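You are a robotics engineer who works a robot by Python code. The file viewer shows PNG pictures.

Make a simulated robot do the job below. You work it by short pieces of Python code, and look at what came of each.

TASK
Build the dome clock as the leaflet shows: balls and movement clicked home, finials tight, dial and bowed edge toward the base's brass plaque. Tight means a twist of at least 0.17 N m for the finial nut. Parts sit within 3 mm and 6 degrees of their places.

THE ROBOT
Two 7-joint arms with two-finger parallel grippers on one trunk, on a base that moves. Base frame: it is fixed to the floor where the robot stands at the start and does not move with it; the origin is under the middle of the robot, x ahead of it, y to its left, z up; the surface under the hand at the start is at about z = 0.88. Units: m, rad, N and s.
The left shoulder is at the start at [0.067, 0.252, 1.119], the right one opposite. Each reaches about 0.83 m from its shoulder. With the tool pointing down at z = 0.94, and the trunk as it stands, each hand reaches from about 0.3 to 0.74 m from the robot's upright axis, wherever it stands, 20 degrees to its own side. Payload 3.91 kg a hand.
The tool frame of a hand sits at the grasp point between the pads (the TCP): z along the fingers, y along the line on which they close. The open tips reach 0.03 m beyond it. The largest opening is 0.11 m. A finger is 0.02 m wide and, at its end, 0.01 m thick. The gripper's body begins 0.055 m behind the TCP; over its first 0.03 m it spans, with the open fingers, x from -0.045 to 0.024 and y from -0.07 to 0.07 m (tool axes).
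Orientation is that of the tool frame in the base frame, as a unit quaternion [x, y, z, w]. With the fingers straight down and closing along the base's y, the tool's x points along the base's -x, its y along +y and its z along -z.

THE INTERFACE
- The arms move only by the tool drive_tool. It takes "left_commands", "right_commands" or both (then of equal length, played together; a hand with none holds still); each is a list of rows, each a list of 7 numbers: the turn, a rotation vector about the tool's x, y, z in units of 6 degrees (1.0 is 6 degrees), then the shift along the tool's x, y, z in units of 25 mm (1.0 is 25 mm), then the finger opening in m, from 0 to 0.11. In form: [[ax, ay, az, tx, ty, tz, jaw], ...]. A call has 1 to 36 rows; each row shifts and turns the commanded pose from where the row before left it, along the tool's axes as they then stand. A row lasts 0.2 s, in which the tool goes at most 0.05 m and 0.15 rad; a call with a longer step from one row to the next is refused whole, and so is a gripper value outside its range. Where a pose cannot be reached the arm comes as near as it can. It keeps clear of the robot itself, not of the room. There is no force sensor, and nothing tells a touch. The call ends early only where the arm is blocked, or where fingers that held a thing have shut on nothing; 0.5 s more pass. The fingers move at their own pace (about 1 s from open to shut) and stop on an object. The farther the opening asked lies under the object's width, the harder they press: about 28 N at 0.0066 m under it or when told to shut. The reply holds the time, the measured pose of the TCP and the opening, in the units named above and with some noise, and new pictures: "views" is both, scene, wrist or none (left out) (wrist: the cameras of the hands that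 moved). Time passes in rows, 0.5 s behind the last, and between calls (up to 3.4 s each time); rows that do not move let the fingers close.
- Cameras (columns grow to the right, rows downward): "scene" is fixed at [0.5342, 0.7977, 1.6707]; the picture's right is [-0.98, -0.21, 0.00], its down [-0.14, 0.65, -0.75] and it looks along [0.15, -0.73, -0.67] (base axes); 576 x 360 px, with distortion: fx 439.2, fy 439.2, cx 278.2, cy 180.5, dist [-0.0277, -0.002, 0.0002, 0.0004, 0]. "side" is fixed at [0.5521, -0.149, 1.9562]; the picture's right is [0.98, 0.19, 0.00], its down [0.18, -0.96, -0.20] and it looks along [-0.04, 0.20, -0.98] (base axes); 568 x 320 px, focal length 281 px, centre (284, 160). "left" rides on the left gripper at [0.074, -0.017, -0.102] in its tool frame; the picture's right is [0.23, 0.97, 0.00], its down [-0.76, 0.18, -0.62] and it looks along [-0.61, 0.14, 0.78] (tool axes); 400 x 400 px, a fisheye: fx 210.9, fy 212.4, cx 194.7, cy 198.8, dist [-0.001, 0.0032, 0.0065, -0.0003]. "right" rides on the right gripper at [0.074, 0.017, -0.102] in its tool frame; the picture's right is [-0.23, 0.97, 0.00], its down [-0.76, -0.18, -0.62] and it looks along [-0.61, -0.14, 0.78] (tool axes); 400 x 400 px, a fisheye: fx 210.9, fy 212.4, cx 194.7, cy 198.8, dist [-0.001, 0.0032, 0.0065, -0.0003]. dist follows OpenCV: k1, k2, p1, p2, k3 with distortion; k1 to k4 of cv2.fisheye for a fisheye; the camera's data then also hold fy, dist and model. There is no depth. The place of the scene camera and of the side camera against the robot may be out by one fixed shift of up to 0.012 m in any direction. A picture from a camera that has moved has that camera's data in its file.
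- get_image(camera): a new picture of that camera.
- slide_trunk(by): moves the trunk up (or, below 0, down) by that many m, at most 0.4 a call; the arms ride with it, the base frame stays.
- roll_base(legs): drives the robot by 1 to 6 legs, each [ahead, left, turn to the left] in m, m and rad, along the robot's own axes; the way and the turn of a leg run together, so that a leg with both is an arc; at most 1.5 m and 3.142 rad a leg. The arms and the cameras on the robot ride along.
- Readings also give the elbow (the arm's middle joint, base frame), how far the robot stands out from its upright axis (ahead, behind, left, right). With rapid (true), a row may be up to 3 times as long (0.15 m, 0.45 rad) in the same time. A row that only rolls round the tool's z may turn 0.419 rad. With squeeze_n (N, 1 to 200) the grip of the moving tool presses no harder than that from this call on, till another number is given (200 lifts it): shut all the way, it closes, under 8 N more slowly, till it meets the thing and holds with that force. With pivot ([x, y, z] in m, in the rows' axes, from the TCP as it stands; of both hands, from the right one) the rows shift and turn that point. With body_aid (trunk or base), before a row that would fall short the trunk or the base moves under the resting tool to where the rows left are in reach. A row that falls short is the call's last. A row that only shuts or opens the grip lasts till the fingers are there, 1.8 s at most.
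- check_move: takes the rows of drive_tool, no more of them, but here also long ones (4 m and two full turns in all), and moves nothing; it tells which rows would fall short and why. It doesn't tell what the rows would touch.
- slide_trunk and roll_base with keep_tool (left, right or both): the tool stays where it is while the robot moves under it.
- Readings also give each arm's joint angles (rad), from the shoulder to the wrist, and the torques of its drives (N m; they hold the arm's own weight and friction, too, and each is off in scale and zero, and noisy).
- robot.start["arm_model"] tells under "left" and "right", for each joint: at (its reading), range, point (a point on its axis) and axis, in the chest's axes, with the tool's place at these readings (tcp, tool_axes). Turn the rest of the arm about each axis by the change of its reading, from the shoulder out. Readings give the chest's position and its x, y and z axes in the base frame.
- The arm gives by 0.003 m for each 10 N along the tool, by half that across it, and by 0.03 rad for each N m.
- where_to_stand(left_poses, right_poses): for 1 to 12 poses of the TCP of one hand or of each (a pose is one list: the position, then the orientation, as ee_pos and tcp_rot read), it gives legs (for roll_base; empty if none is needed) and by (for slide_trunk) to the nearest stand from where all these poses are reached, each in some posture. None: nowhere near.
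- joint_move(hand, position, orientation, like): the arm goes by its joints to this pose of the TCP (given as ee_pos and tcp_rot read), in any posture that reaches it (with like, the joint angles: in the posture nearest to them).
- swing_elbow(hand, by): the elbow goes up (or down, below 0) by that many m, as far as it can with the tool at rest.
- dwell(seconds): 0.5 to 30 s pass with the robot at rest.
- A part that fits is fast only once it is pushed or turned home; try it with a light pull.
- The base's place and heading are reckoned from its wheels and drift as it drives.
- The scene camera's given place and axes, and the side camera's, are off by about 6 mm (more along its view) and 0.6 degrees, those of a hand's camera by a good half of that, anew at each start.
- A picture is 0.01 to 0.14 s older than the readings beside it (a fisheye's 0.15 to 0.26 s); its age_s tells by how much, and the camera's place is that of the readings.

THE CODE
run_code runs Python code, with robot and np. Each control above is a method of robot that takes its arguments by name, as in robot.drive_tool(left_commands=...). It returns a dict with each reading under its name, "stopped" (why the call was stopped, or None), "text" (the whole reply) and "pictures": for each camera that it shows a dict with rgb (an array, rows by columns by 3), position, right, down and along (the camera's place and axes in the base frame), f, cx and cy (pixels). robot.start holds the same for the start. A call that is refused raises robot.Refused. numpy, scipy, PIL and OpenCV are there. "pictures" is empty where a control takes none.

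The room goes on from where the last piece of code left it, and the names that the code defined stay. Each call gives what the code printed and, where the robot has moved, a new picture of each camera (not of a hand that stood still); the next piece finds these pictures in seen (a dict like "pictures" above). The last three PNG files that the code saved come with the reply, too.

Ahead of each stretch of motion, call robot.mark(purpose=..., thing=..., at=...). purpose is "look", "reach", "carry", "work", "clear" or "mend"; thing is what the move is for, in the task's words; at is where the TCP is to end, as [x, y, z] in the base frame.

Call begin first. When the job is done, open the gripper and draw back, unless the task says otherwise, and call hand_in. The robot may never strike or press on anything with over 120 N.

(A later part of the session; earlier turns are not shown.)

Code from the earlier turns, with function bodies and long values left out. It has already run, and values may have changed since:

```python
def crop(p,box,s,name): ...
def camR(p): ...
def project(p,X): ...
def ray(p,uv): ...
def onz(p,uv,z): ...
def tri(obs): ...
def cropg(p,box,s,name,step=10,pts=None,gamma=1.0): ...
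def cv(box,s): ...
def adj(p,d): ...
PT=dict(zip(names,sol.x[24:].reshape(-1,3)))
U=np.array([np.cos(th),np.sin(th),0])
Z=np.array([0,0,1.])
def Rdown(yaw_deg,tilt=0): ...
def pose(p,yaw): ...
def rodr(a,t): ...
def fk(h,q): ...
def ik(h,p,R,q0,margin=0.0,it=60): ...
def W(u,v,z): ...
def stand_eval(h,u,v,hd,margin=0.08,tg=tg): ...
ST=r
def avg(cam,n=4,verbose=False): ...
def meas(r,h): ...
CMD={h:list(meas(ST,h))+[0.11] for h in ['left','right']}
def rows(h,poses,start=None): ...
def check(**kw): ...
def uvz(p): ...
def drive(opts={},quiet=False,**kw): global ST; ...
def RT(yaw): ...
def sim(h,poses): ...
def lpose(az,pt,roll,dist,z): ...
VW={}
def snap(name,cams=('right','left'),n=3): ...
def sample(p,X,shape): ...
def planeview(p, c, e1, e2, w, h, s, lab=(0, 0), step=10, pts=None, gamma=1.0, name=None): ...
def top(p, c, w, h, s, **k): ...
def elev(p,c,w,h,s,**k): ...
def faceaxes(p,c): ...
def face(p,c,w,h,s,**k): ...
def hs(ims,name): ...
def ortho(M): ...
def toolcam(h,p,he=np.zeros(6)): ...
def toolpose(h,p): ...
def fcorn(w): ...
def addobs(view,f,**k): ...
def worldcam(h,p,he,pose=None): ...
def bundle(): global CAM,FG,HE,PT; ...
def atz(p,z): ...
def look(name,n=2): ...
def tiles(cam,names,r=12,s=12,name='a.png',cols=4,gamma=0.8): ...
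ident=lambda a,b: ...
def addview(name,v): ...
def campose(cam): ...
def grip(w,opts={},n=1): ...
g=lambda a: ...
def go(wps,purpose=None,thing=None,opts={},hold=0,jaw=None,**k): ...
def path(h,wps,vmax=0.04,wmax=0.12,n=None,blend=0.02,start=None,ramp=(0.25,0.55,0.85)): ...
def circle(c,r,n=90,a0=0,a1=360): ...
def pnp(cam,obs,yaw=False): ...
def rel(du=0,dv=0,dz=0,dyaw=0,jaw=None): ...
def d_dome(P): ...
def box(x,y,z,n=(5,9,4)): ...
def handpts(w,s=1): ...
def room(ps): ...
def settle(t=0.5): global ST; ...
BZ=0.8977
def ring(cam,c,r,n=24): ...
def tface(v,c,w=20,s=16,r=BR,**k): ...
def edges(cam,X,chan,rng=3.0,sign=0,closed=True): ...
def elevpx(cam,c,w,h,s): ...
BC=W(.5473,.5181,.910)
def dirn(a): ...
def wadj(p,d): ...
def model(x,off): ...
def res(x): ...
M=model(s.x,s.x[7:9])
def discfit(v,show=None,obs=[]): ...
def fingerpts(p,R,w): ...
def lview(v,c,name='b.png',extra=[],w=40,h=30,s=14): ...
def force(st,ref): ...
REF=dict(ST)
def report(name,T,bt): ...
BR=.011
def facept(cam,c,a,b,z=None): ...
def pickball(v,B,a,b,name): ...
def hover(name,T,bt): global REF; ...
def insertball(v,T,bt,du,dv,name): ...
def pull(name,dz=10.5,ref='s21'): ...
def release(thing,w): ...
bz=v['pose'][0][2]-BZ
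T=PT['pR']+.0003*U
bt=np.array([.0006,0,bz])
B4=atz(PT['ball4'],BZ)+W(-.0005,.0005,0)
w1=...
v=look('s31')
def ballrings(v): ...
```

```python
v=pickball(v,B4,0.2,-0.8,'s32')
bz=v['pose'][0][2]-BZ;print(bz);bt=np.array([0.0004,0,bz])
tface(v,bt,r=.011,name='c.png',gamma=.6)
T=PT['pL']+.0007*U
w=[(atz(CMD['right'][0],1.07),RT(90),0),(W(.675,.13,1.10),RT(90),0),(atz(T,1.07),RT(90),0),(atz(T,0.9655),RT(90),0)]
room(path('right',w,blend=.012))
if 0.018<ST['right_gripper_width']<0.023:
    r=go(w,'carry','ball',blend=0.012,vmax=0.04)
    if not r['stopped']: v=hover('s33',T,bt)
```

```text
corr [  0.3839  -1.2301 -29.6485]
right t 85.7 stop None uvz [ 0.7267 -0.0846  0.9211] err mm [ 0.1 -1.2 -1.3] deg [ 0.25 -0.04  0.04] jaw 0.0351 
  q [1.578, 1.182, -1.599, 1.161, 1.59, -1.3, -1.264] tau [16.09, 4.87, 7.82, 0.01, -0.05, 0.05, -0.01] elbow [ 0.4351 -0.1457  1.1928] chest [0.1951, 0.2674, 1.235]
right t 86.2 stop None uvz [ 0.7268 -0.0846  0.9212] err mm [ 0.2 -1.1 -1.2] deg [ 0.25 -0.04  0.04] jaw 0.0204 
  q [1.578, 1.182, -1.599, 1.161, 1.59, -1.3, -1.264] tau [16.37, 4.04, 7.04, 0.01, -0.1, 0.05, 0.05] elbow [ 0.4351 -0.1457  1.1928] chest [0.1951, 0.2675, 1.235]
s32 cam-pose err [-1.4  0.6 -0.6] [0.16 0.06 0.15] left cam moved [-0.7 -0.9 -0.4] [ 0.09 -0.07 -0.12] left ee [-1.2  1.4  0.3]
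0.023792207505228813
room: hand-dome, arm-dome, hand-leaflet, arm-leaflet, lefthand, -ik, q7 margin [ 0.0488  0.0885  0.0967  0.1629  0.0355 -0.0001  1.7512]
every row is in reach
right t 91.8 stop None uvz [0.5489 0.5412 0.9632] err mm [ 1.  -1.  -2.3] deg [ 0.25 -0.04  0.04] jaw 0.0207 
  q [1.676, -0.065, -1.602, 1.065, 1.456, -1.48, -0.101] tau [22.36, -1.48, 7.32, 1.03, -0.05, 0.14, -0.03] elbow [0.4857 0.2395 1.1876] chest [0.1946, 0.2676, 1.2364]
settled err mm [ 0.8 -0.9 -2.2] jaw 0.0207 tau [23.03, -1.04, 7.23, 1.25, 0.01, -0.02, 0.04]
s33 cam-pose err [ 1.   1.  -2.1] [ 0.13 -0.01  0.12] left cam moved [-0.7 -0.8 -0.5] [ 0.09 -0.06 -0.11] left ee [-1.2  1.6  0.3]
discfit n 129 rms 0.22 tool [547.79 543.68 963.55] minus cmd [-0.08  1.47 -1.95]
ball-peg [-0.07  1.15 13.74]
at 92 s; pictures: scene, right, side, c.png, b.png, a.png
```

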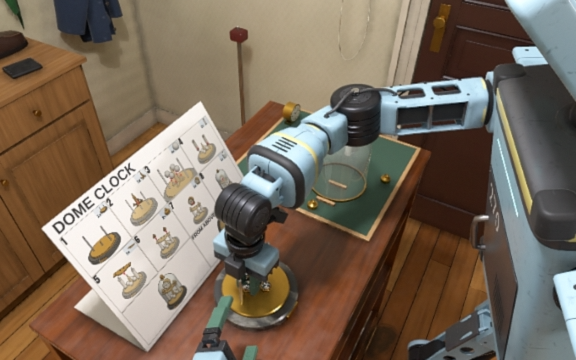

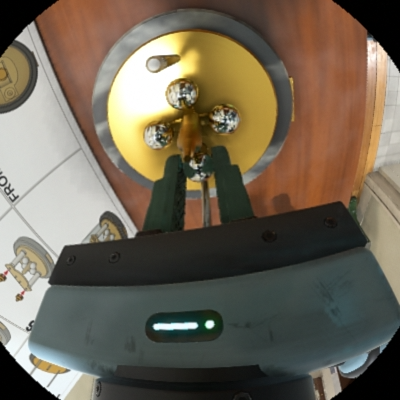

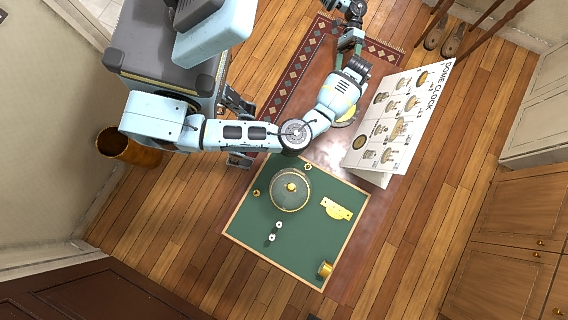

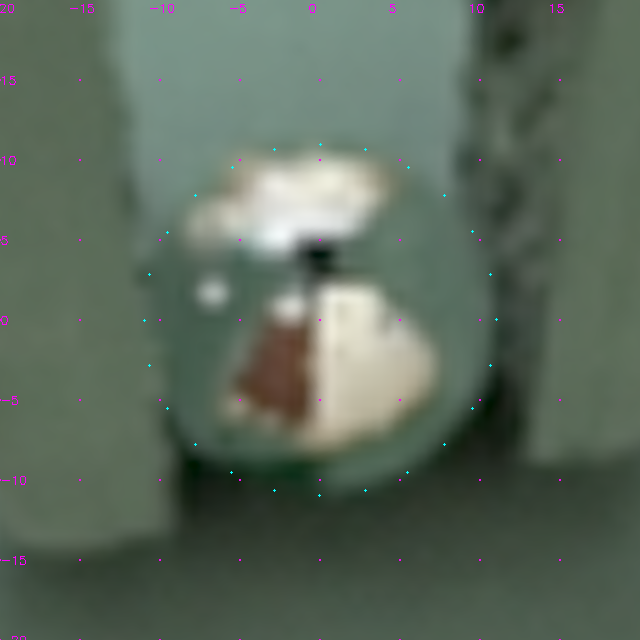

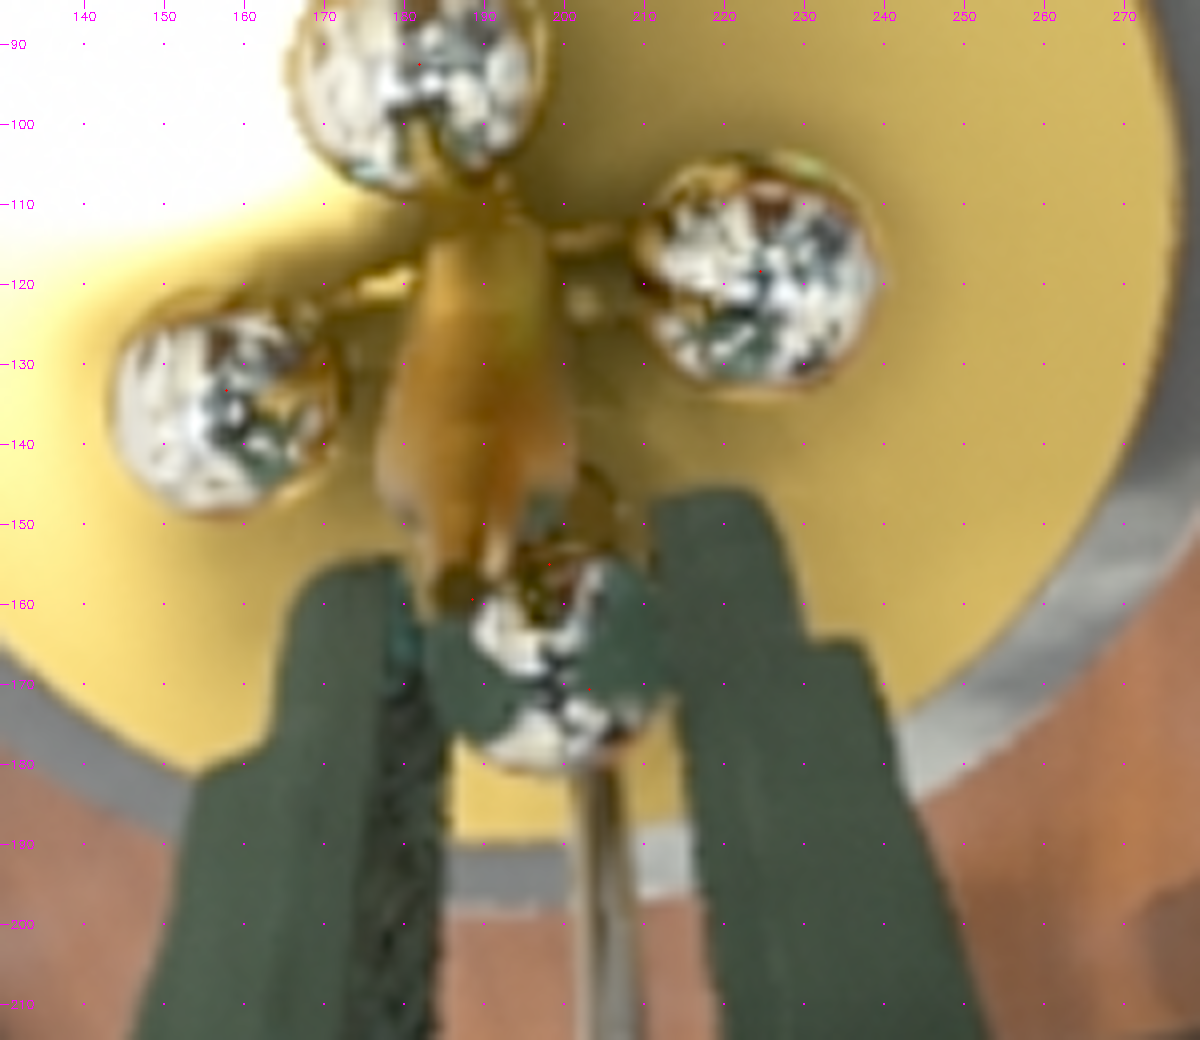

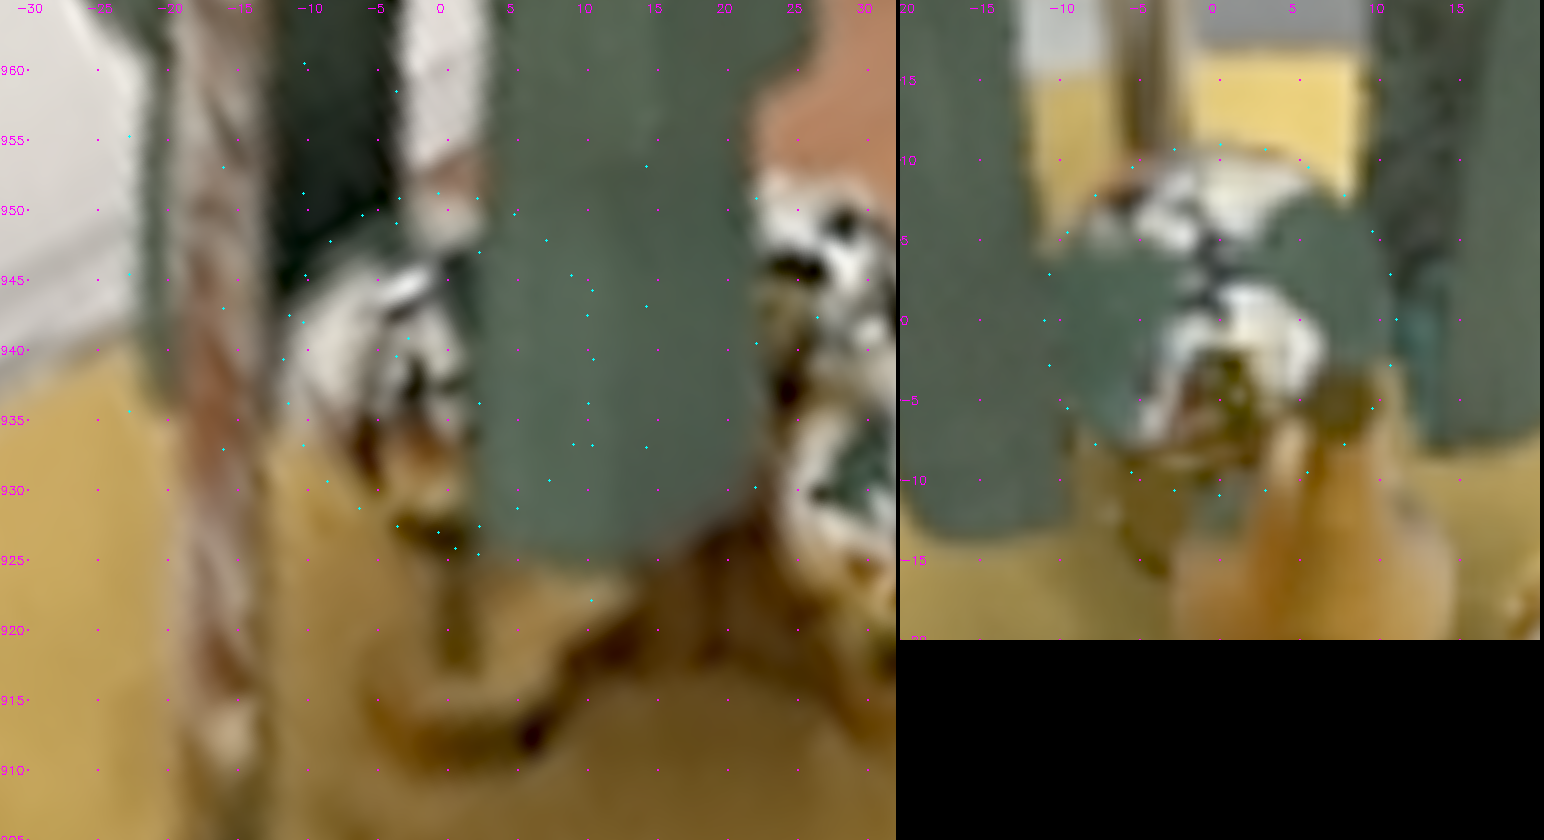

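```python
v=insertball(v,T,bt,-0.5,-1.5,'s34')
```

```text
right t 93.4 stop None uvz [0.5481 0.5418 0.9549] err mm [ 0.7  1.  -0.5] deg [ 0.25 -0.04  0.04] jaw 0.0207 
  q [1.676, -0.063, -1.632, 1.066, 1.47, -1.454, -0.099] tau [22.5, -0.43, 7.75, 1.09, -0.13, 0.1, 0.0] elbow [0.4873 0.2394 1.1829] chest [0.1948, 0.2676, 1.2361]
force [-0.8 -0.6  0. ] lag 1.6566571237599526
right t 94.6 stop None uvz [0.5487 0.5426 0.9464] err mm [1.4 1.9 4.4] deg [0.39 0.15 0.04] jaw 0.0203 
  q [1.658, -0.066, -1.634, 1.058, 1.457, -1.44, -0.101] tau [16.07, -1.03, 3.96, 0.71, -0.18, 0.22, -0.05] elbow [0.4871 0.2385 1.1756] chest [0.1929, 0.2673, 1.2371]
settled err mm [1.4 1.9 4.3] jaw 0.0204 tau [16.68, -0.94, 3.89, 0.45, -0.12, 0.16, -0.05]
s34 cam-pose err [-0.8  1.9  4.8] [ 0.43 -0.01  0.04] left cam moved [-1.7 -0.6  0.8] [ 0.03  0.01 -0.07] left ee [-2.2 -0.  -1.5]
discfit n 129 rms 0.2 tool [546.91 542.51 946.4 ] minus cmd [-0.46  1.8   4.41]
force [-0.8 -1.  13.2]
ball-peg [-0.99  0.07 -3.41]
at 95 s; pictures: scene, right, side, a.png
```

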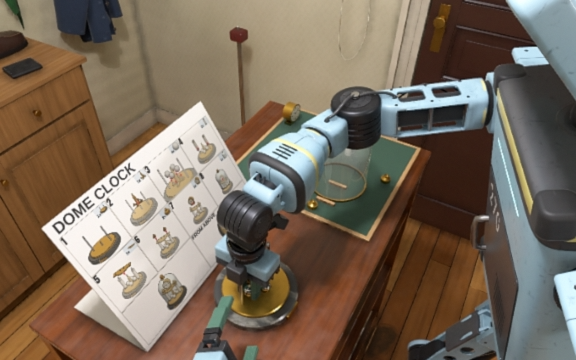

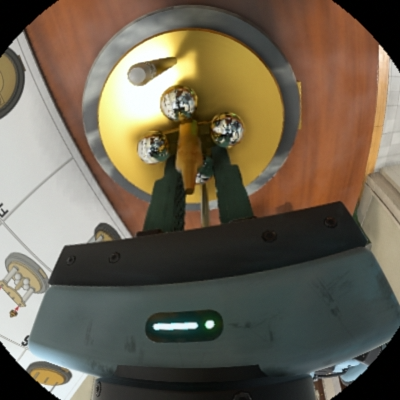

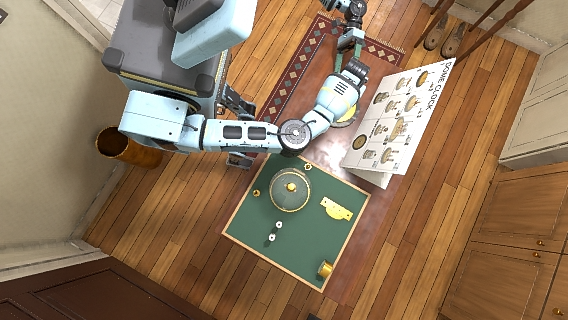

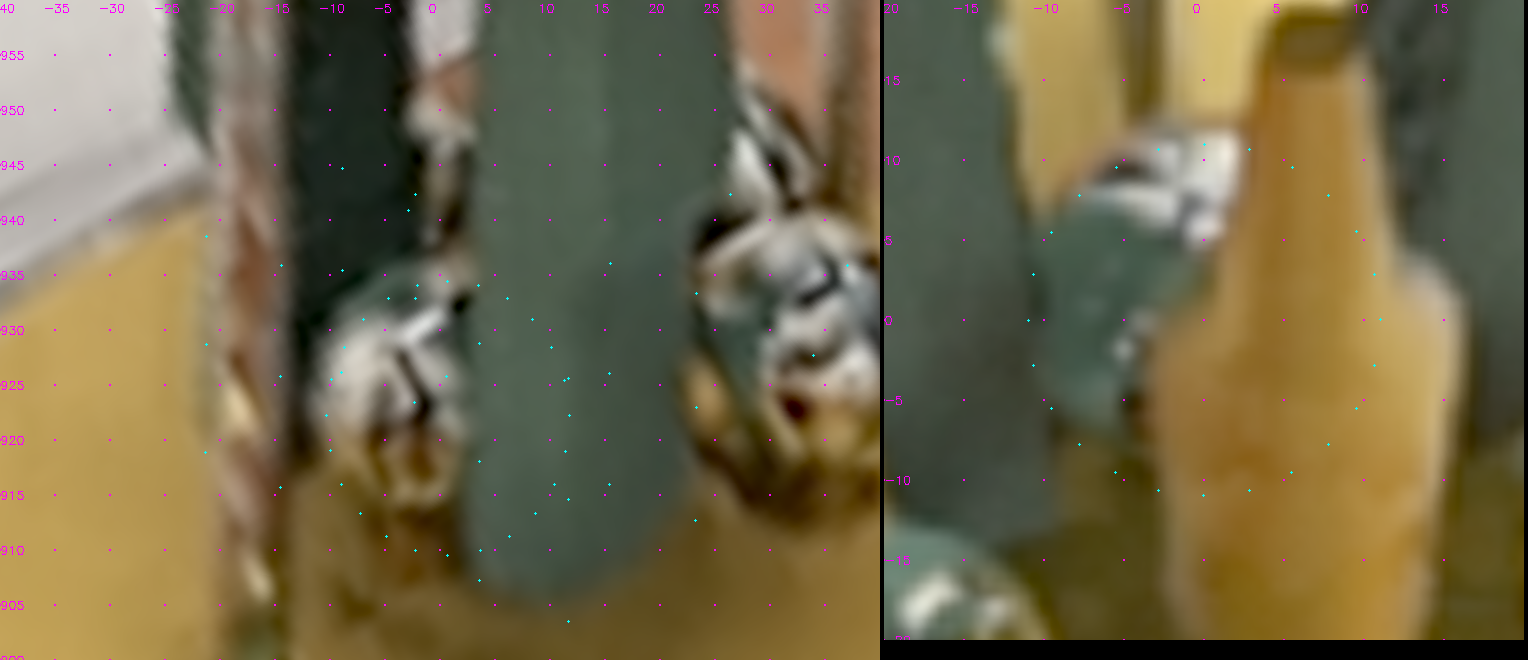

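```python
v=pull('s35',10,'s31')
hs([cropg(VW[k]['right'],(130,80,250,210),6,None,gamma=0.7) for k in ['s34','s35']],'a.png')
top(v['F'],atz(BC,.930),42,42,11,name='c.png',pts=np.concatenate([ring(v['F'],atz(PT[k],.930),BR) for k in ['pF','pN','pR']]));
```

```text
right t 96.1 stop None uvz [0.547  0.5413 0.9506] err mm [-0.4  0.6 -1.4] deg [0.32 0.05 0.2 ] jaw 0.0204 
  q [1.665, -0.061, -1.628, 1.07, 1.459, -1.45, -0.098] tau [23.43, -0.25, 7.9, 0.02, -0.29, -0.13, -0.05] elbow [0.4875 0.241  1.1785] chest [0.1927, 0.2676, 1.2349]
settled err mm [-0.3  0.6 -1.3] jaw 0.0203 tau [23.75, -0.57, 7.56, 0.35, -0.34, -0.19, -0.05]
s35 cam-pose err [-0.   2.2 -2.3] [ 0.28 -0.03  0.11] left cam moved [-0.8  0.8  0.2] [-0.02 -0.01  0.  ] left ee [-2.   0.6 -1.2]
discfit n 128 rms 0.21 tool [547.04 541.8  950.47] minus cmd [-0.32  1.09 -1.53]
force [-1.8  1.  -1.4]
at 97 s; pictures: scene, right, side, b.png, a.png, c.png
```

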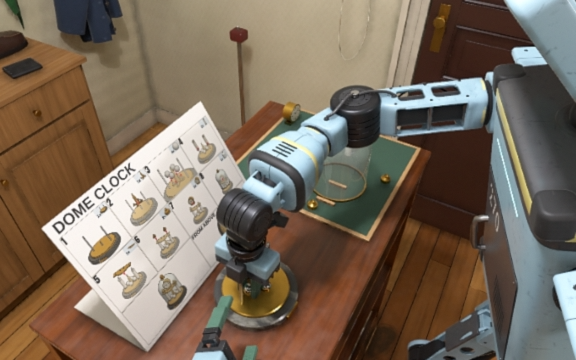

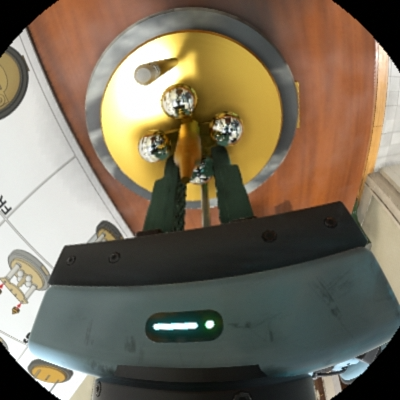

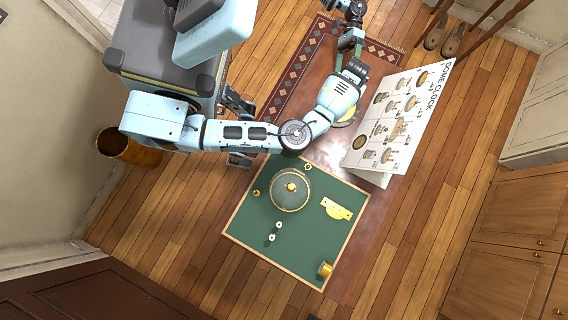

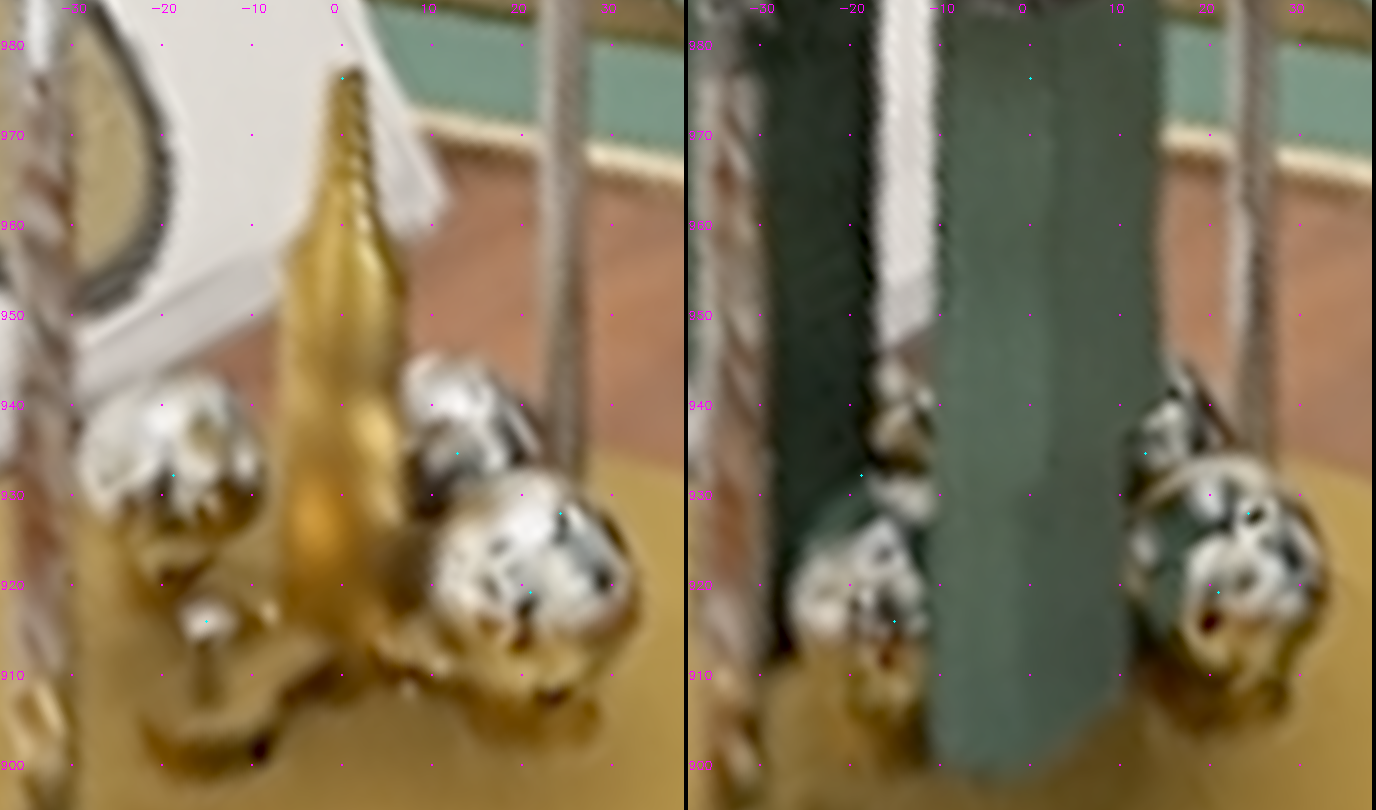

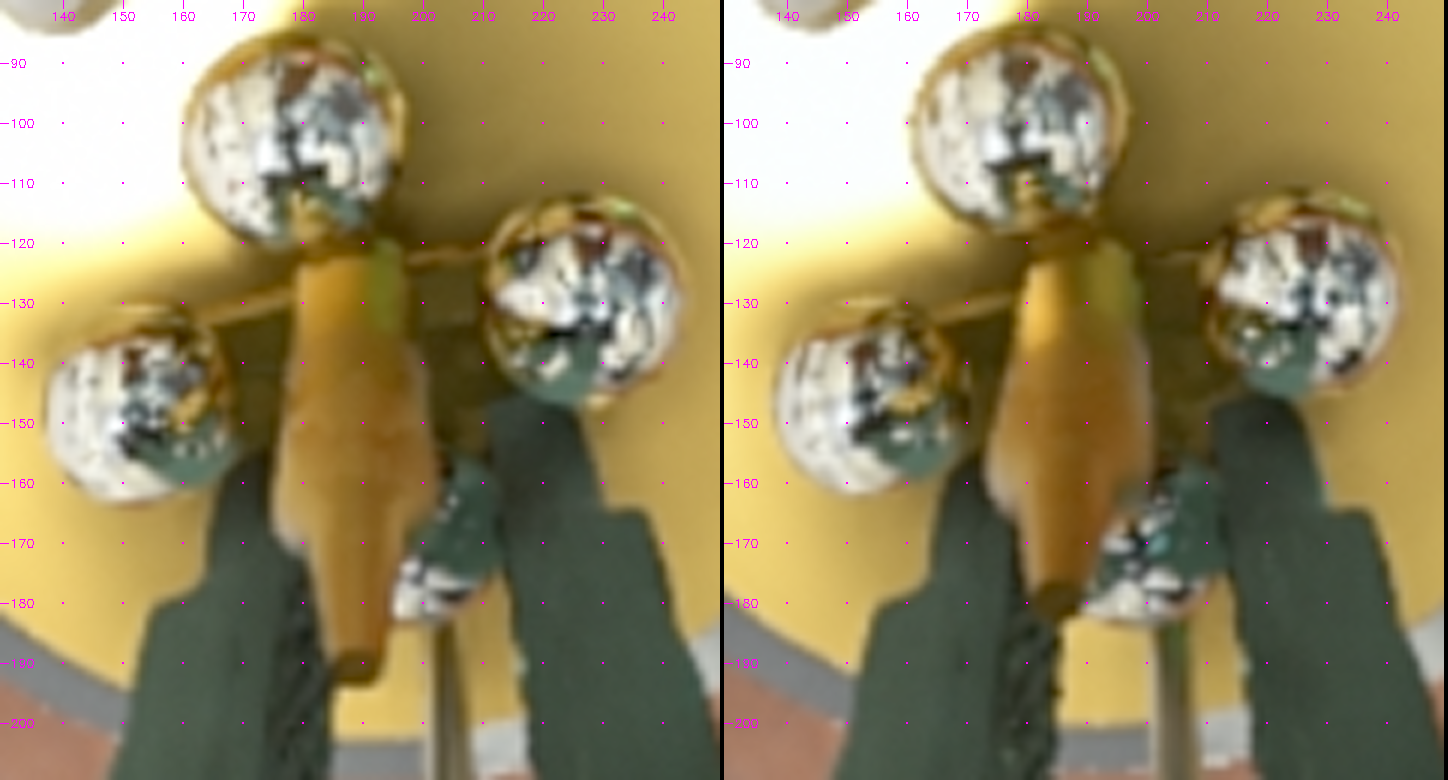

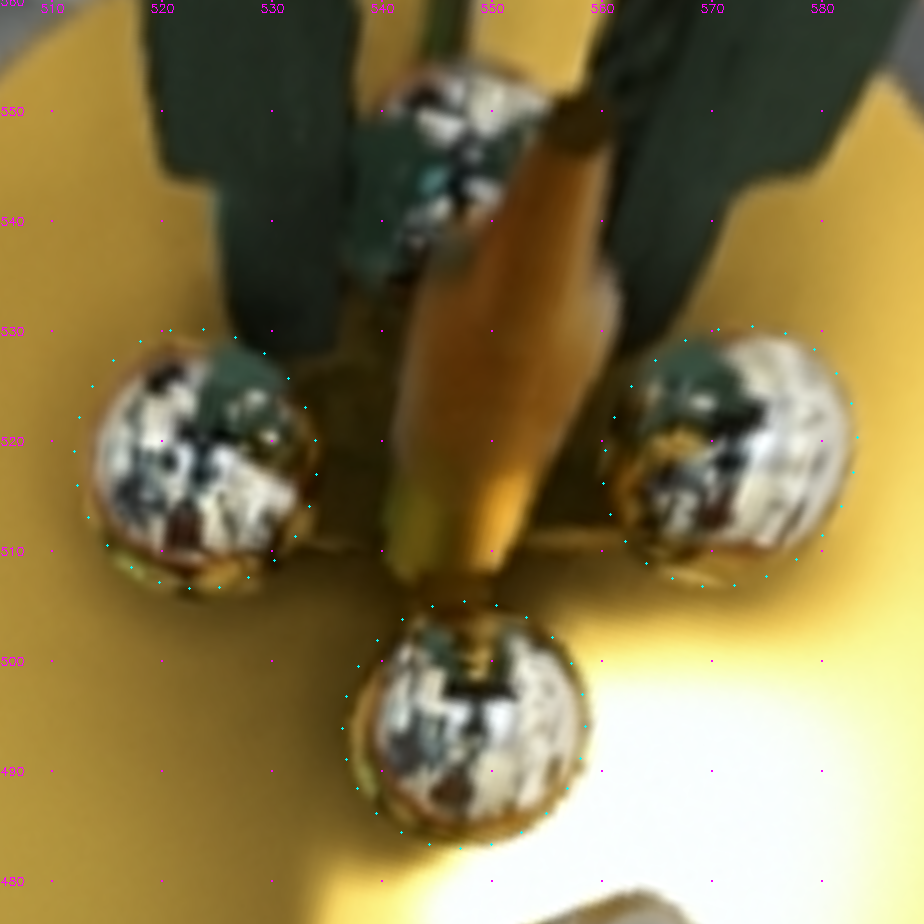

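```python
go([rel(0,0,-3.8)],'work','ball',n=2)
release('ball',0.032)
C2=PT['col2']+W(-.0005,0,0)
w1=[(atz(CMD['right'][0],1.08),RT(90),0.032),(W(.565,.2,1.15),RT(90),0.038),(atz(C2,1.145),RT(90),0.04),(atz(C2,1.005),RT(90),0.04)]
room(path('right',w1+[(atz(C2,0.975),RT(90),0.04)],blend=.014))
go(w1,'reach','column',blend=0.014,vmax=0.044);settle()
v=look('s36')
def colpts(c): return np.r_[circle(atz(c,.96),.0115,24),circle(atz(c,.96),.0035,8),circle(atz(c,.888),.0085,16)]
cropg(v['R'],(160,110,240,210),10,'a.png',pts=project(v['R'],colpts(C2)))
top(v['R'],atz(C2,.96),20,20,20,name='b.png',step=5)
elev(v['L'],atz(BC,.935),42,45,13,name='c.png',pts=np.r_[[PT[n] for n in M],ballrings(v)],gamma=0.7,step=5)
print(uvz(v['pose'][0])*1e3)
```

```text
right t 97.1 stop None uvz [0.5477 0.5413 0.9471] err mm [ 0.3  0.6 -1.1] deg [ 0.25 -0.04  0.2 ] jaw 0.0204 
  q [1.66, -0.065, -1.63, 1.063, 1.456, -1.449, -0.101] tau [21.42, -1.04, 6.68, 0.65, -0.3, -0.02, -0.08] elbow [0.4867 0.2391 1.178 ] chest [0.1925, 0.2676, 1.2351]
right t 97.7 stop None uvz [0.5485 0.5419 0.9461] err mm [ 1.1  1.2 -2.1] deg [ 0.12 -0.23  0.04] jaw 0.0322 
  q [1.66, -0.066, -1.632, 1.061, 1.454, -1.447, -0.101] tau [22.27, -0.63, 7.46, 1.24, -0.02, 0.1, 0.03] elbow [0.488  0.2393 1.1779] chest [0.1927, 0.2675, 1.235]
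room: hand-dome, arm-dome, hand-leaflet, arm-leaflet, lefthand, -ik, q7 margin [ 0.0356  0.0847  0.0912  0.1599  0.037  -0.0002  2.1596]
every row is in reach
right t 102.8 stop None uvz [ 0.575  -0.0429  1.0026] err mm [ 0.9 -1.3 -2.4] deg [ 0.19 -0.13  0.04] jaw 0.0412 
  q [1.595, 1.595, -1.473, 1.986, 1.525, -1.454, -0.843] tau [9.57, 4.07, 8.61, 1.12, -0.08, 0.02, 0.02] elbow [ 0.3286 -0.2215  1.2284] chest [0.1925, 0.2676, 1.2352]
settled err mm [ 0.8 -1.3 -2. ] jaw 0.0412 tau [9.6, 4.28, 8.68, 0.66, -0.09, 0.05, 0.0]
s36 cam-pose err [-0.8  1.5 -2.8] [ 0.02 -0.06  0.09] left cam moved [-0.8  0.7 -0.2] [-0.01  0.03  0.01] left ee [-1.7  0.9 -0.8]
[ 574.0998  -41.5098 1002.6194]
at 103 s; pictures: scene, right, side, a.png, b.png, c.png
```

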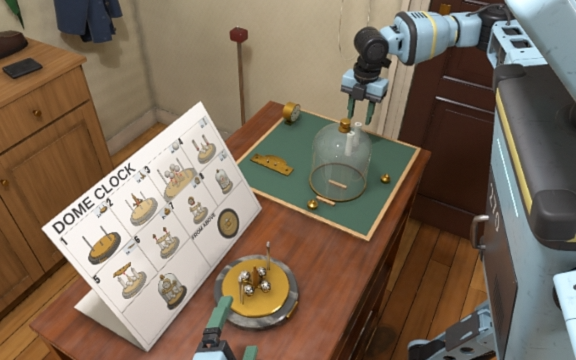

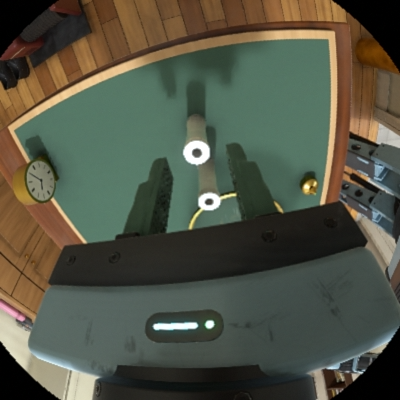

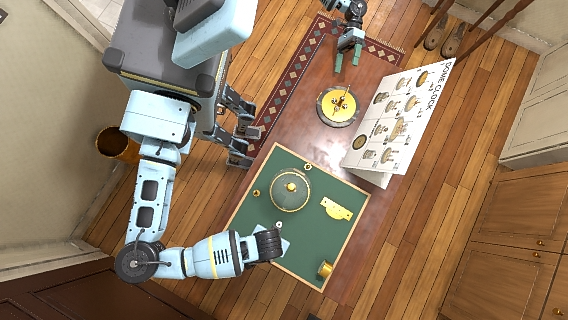

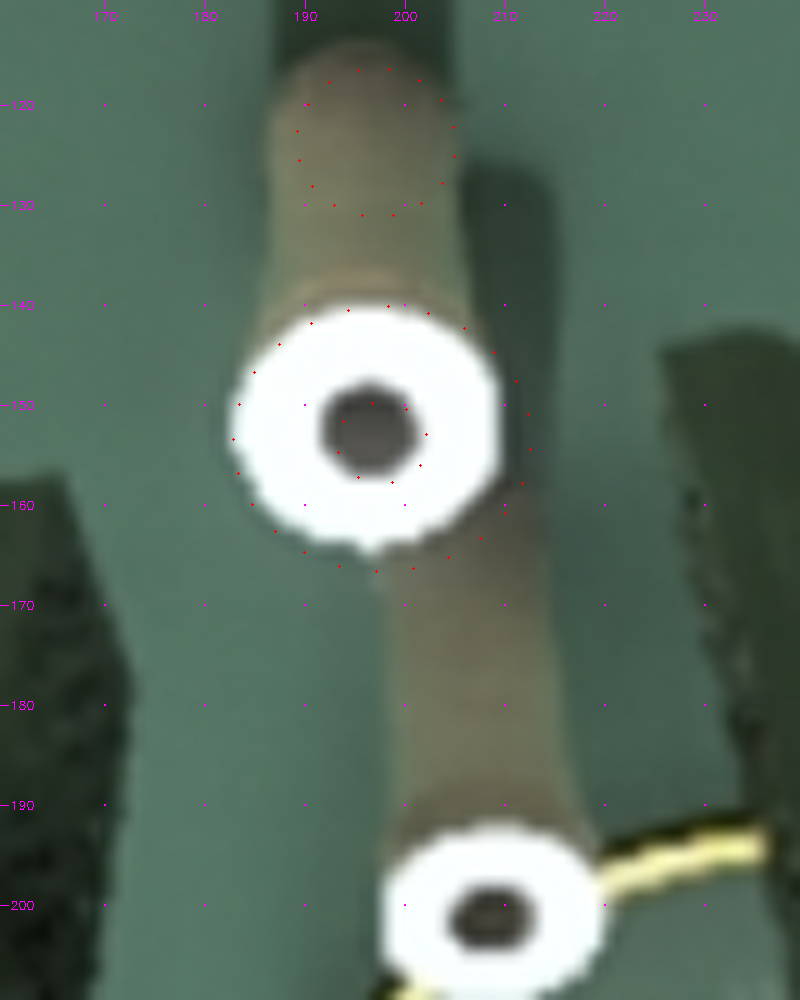

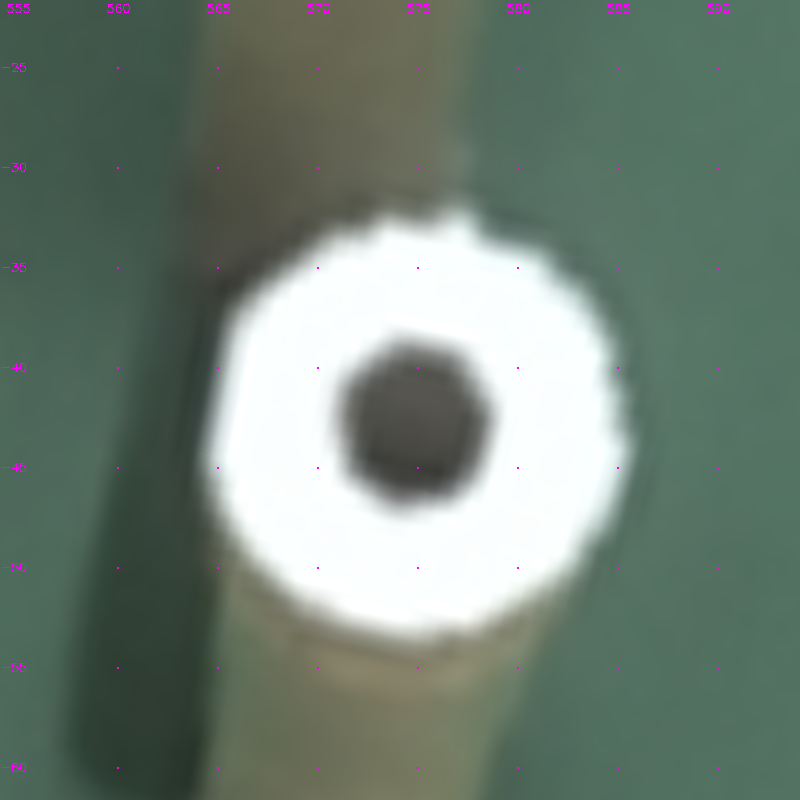

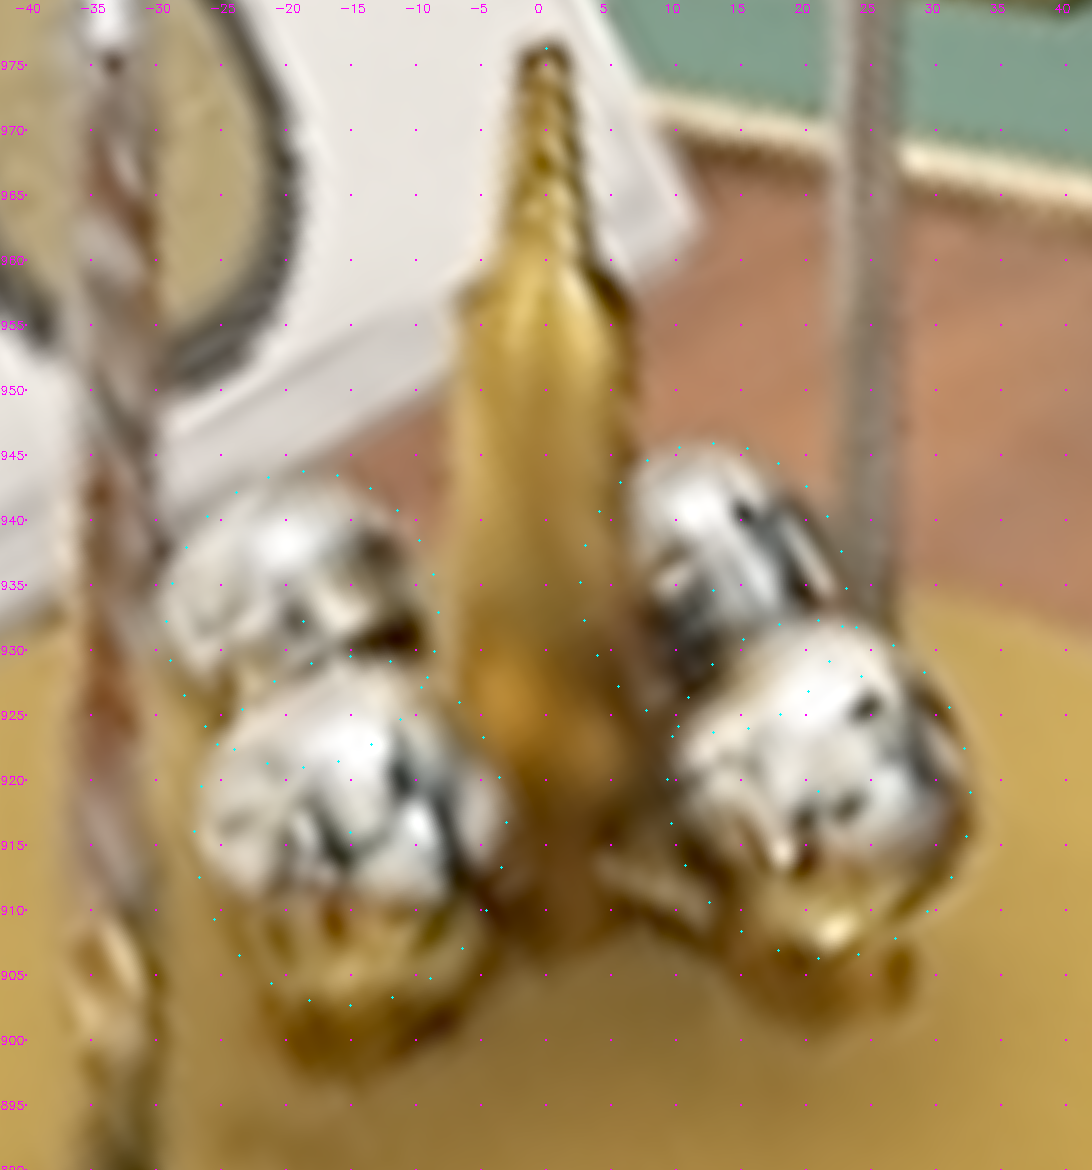

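```python
def pickcol(v,X,z,name):
    d=uvz(atz(X,z)-v['pose'][0])*1e3;print('corr',d)
    go([rel(*d,jaw=0.034)],'reach','column',n=4);grip(0.0);return look(name)
C1=onz(v['R'],[[208.7,201.4]],.96)[0];print('col1',uvz(C1))
v=pickcol(v,W(.5749,-.0428,0),0.965,'s37')
cz=v['pose'][0][2]-.96
def coltool(v,cz,name=None,dx=0,tilt=0):
    X=np.r_[circle(np.array([dx,0,cz]),.0105,24),circle(np.array([dx,0,cz]),.004,10),circle(np.array([dx+tilt,0,cz+.072]),.0103,20)]
    return cropg(v['T'],(160,115,240,215),9,name,pts=project(v['T'],X),gamma=.7)
i1=coltool(v,cz)
T=PT['rodRt']
w=[(atz(CMD['right'][0],1.085),RT(90),0),(W(.66,.02,1.125),RT(85),0),(W(.675,.2,1.13),RT(75),0),(atz(T,1.125),RT(55),0),(atz(T,1.0825),RT(55),0)]
ps=path('right',w,blend=.014);room(ps);print('col-dome',min(d_dome(np.linspace(p,p-.077*Z,5)).min() for p,R,j in ps)-.0105)
hs([i1],'a.png')
```

```text
col1 [0.5747 0.0068 0.96  ]
corr [  0.8002  -1.2902 -37.6194]
right t 104.4 stop None uvz [ 0.5748 -0.0435  0.9653] err mm [-0.1 -0.6 -2.1] deg [ 0.03 -0.16  0.04] jaw 0.0342 
  q [1.527, 1.576, -1.517, 1.962, 1.48, -1.351, -0.843] tau [8.74, 5.17, 7.97, 1.32, -0.17, 0.14, 0.06] elbow [ 0.3316 -0.224   1.2242] chest [0.1925, 0.2675, 1.2352]
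right t 105.0 stop None uvz [ 0.5746 -0.0435  0.9652] err mm [-0.3 -0.6 -2.2] deg [ 0.03 -0.16  0.04] jaw 0.0184 
  q [1.525, 1.576, -1.517, 1.962, 1.48, -1.349, -0.843] tau [9.55, 4.12, 8.14, 0.46, -0.1, -0.03, 0.08] elbow [ 0.3316 -0.224   1.2242] chest [0.1925, 0.2676, 1.2352]
s37 cam-pose err [ 0.4  2.1 -2.7] [0.07 0.   0.12] left cam moved [-0.8  0.7 -0.2] [-0.02  0.03  0.  ] left ee [-1.8  0.8 -0.8]
room: hand-dome, arm-dome, hand-leaflet, arm-leaflet, lefthand, -ik, q7 margin [ 0.0604  0.0807  0.1045  0.1833  0.1248 -0.0001  2.1544]
every row is in reach
col-dome 0.04868905861177263
at 105 s; pictures: scene, right, side, a.png
```

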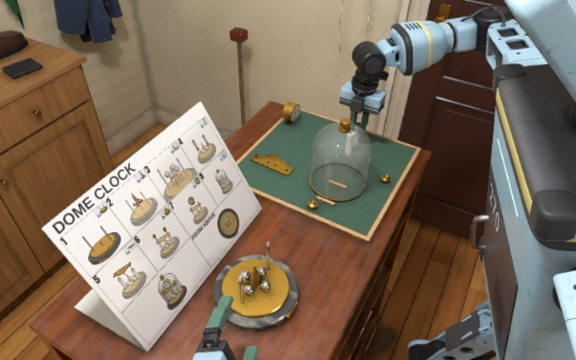

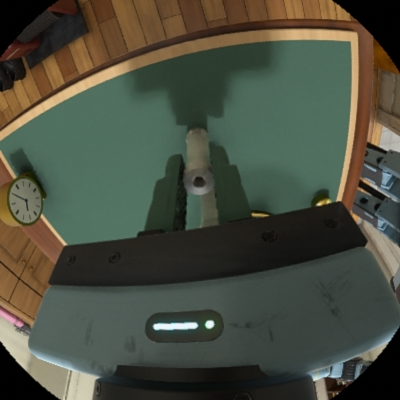

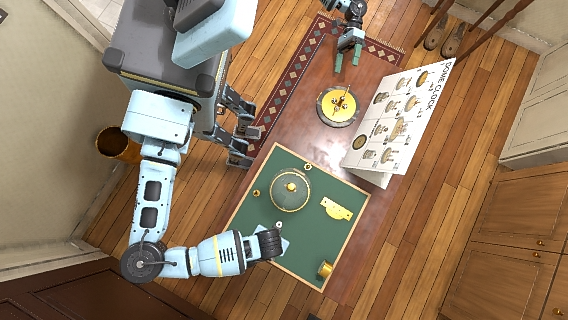

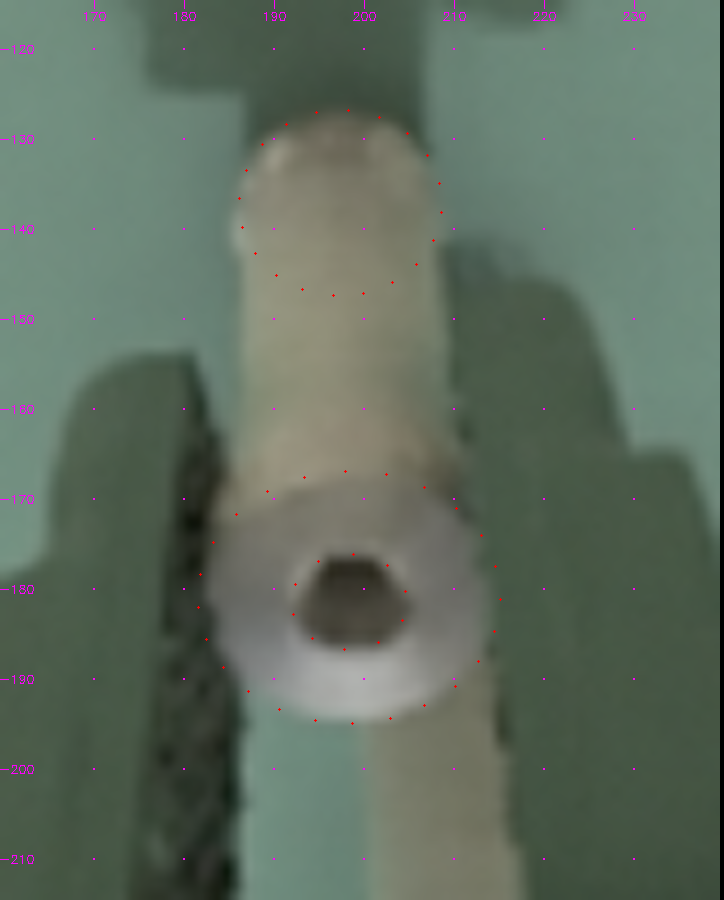

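```python
r=go(w,'carry','column',blend=0.014,vmax=0.038)
def hovercol(name,T,cz):
    global REF
    settle();REF=dict(ST)
    v=look(name);discfit(v);p,R=v['fp']
    b=p+R.apply([0,0,cz+.072]);print('bottom-rod',np.round(uvz(b-T)*1e3,2))
    hs([coltool(v,cz),cropg(v['F'],(150,85,270,185),8,None,pts=project(v['F'],[PT[k] for k in M]),gamma=.7)],'b.png')
    elev(v['L'],atz(T,1.015),30,45,13,name='a.png',step=5,pts=np.r_[circle(b,.0103,16),[b,T,T-.02*Z]]);return v
if not r['stopped']: v=hovercol('s38',T,cz)
```

```text
right t 110.0 stop None uvz [0.5488 0.4701 1.0804] err mm [ 1.9 -0.  -2.1] deg [ 0.07 -0.09  0.36] jaw 0.018 
  q [1.826, 0.185, -1.459, 1.438, 1.56, -1.682, 0.623] tau [22.14, 0.68, 8.35, 0.89, -0.01, 0.0, 0.0] elbow [0.5208 0.1647 1.2373] chest [0.1927, 0.2676, 1.2348]
settled err mm [ 1.9 -0.1 -2.1] jaw 0.018 tau [22.41, 0.06, 8.27, 0.25, 0.05, -0.02, 0.04]
s38 cam-pose err [-0.2  1.4 -1.8] [ 0.08 -0.19  0.24] left cam moved [-0.8  0.7 -0.2] [-0.01  0.03  0.01] left ee [-1.7  0.9 -0.8]
discfit n 109 rms 0.3 tool [ 546.62  472.97 1079.24] minus cmd [-0.26  2.87 -3.26]
bottom-rod [-0.07  2.96  5.12]
at 111 s; pictures: scene, right, side, b.png, a.png
```

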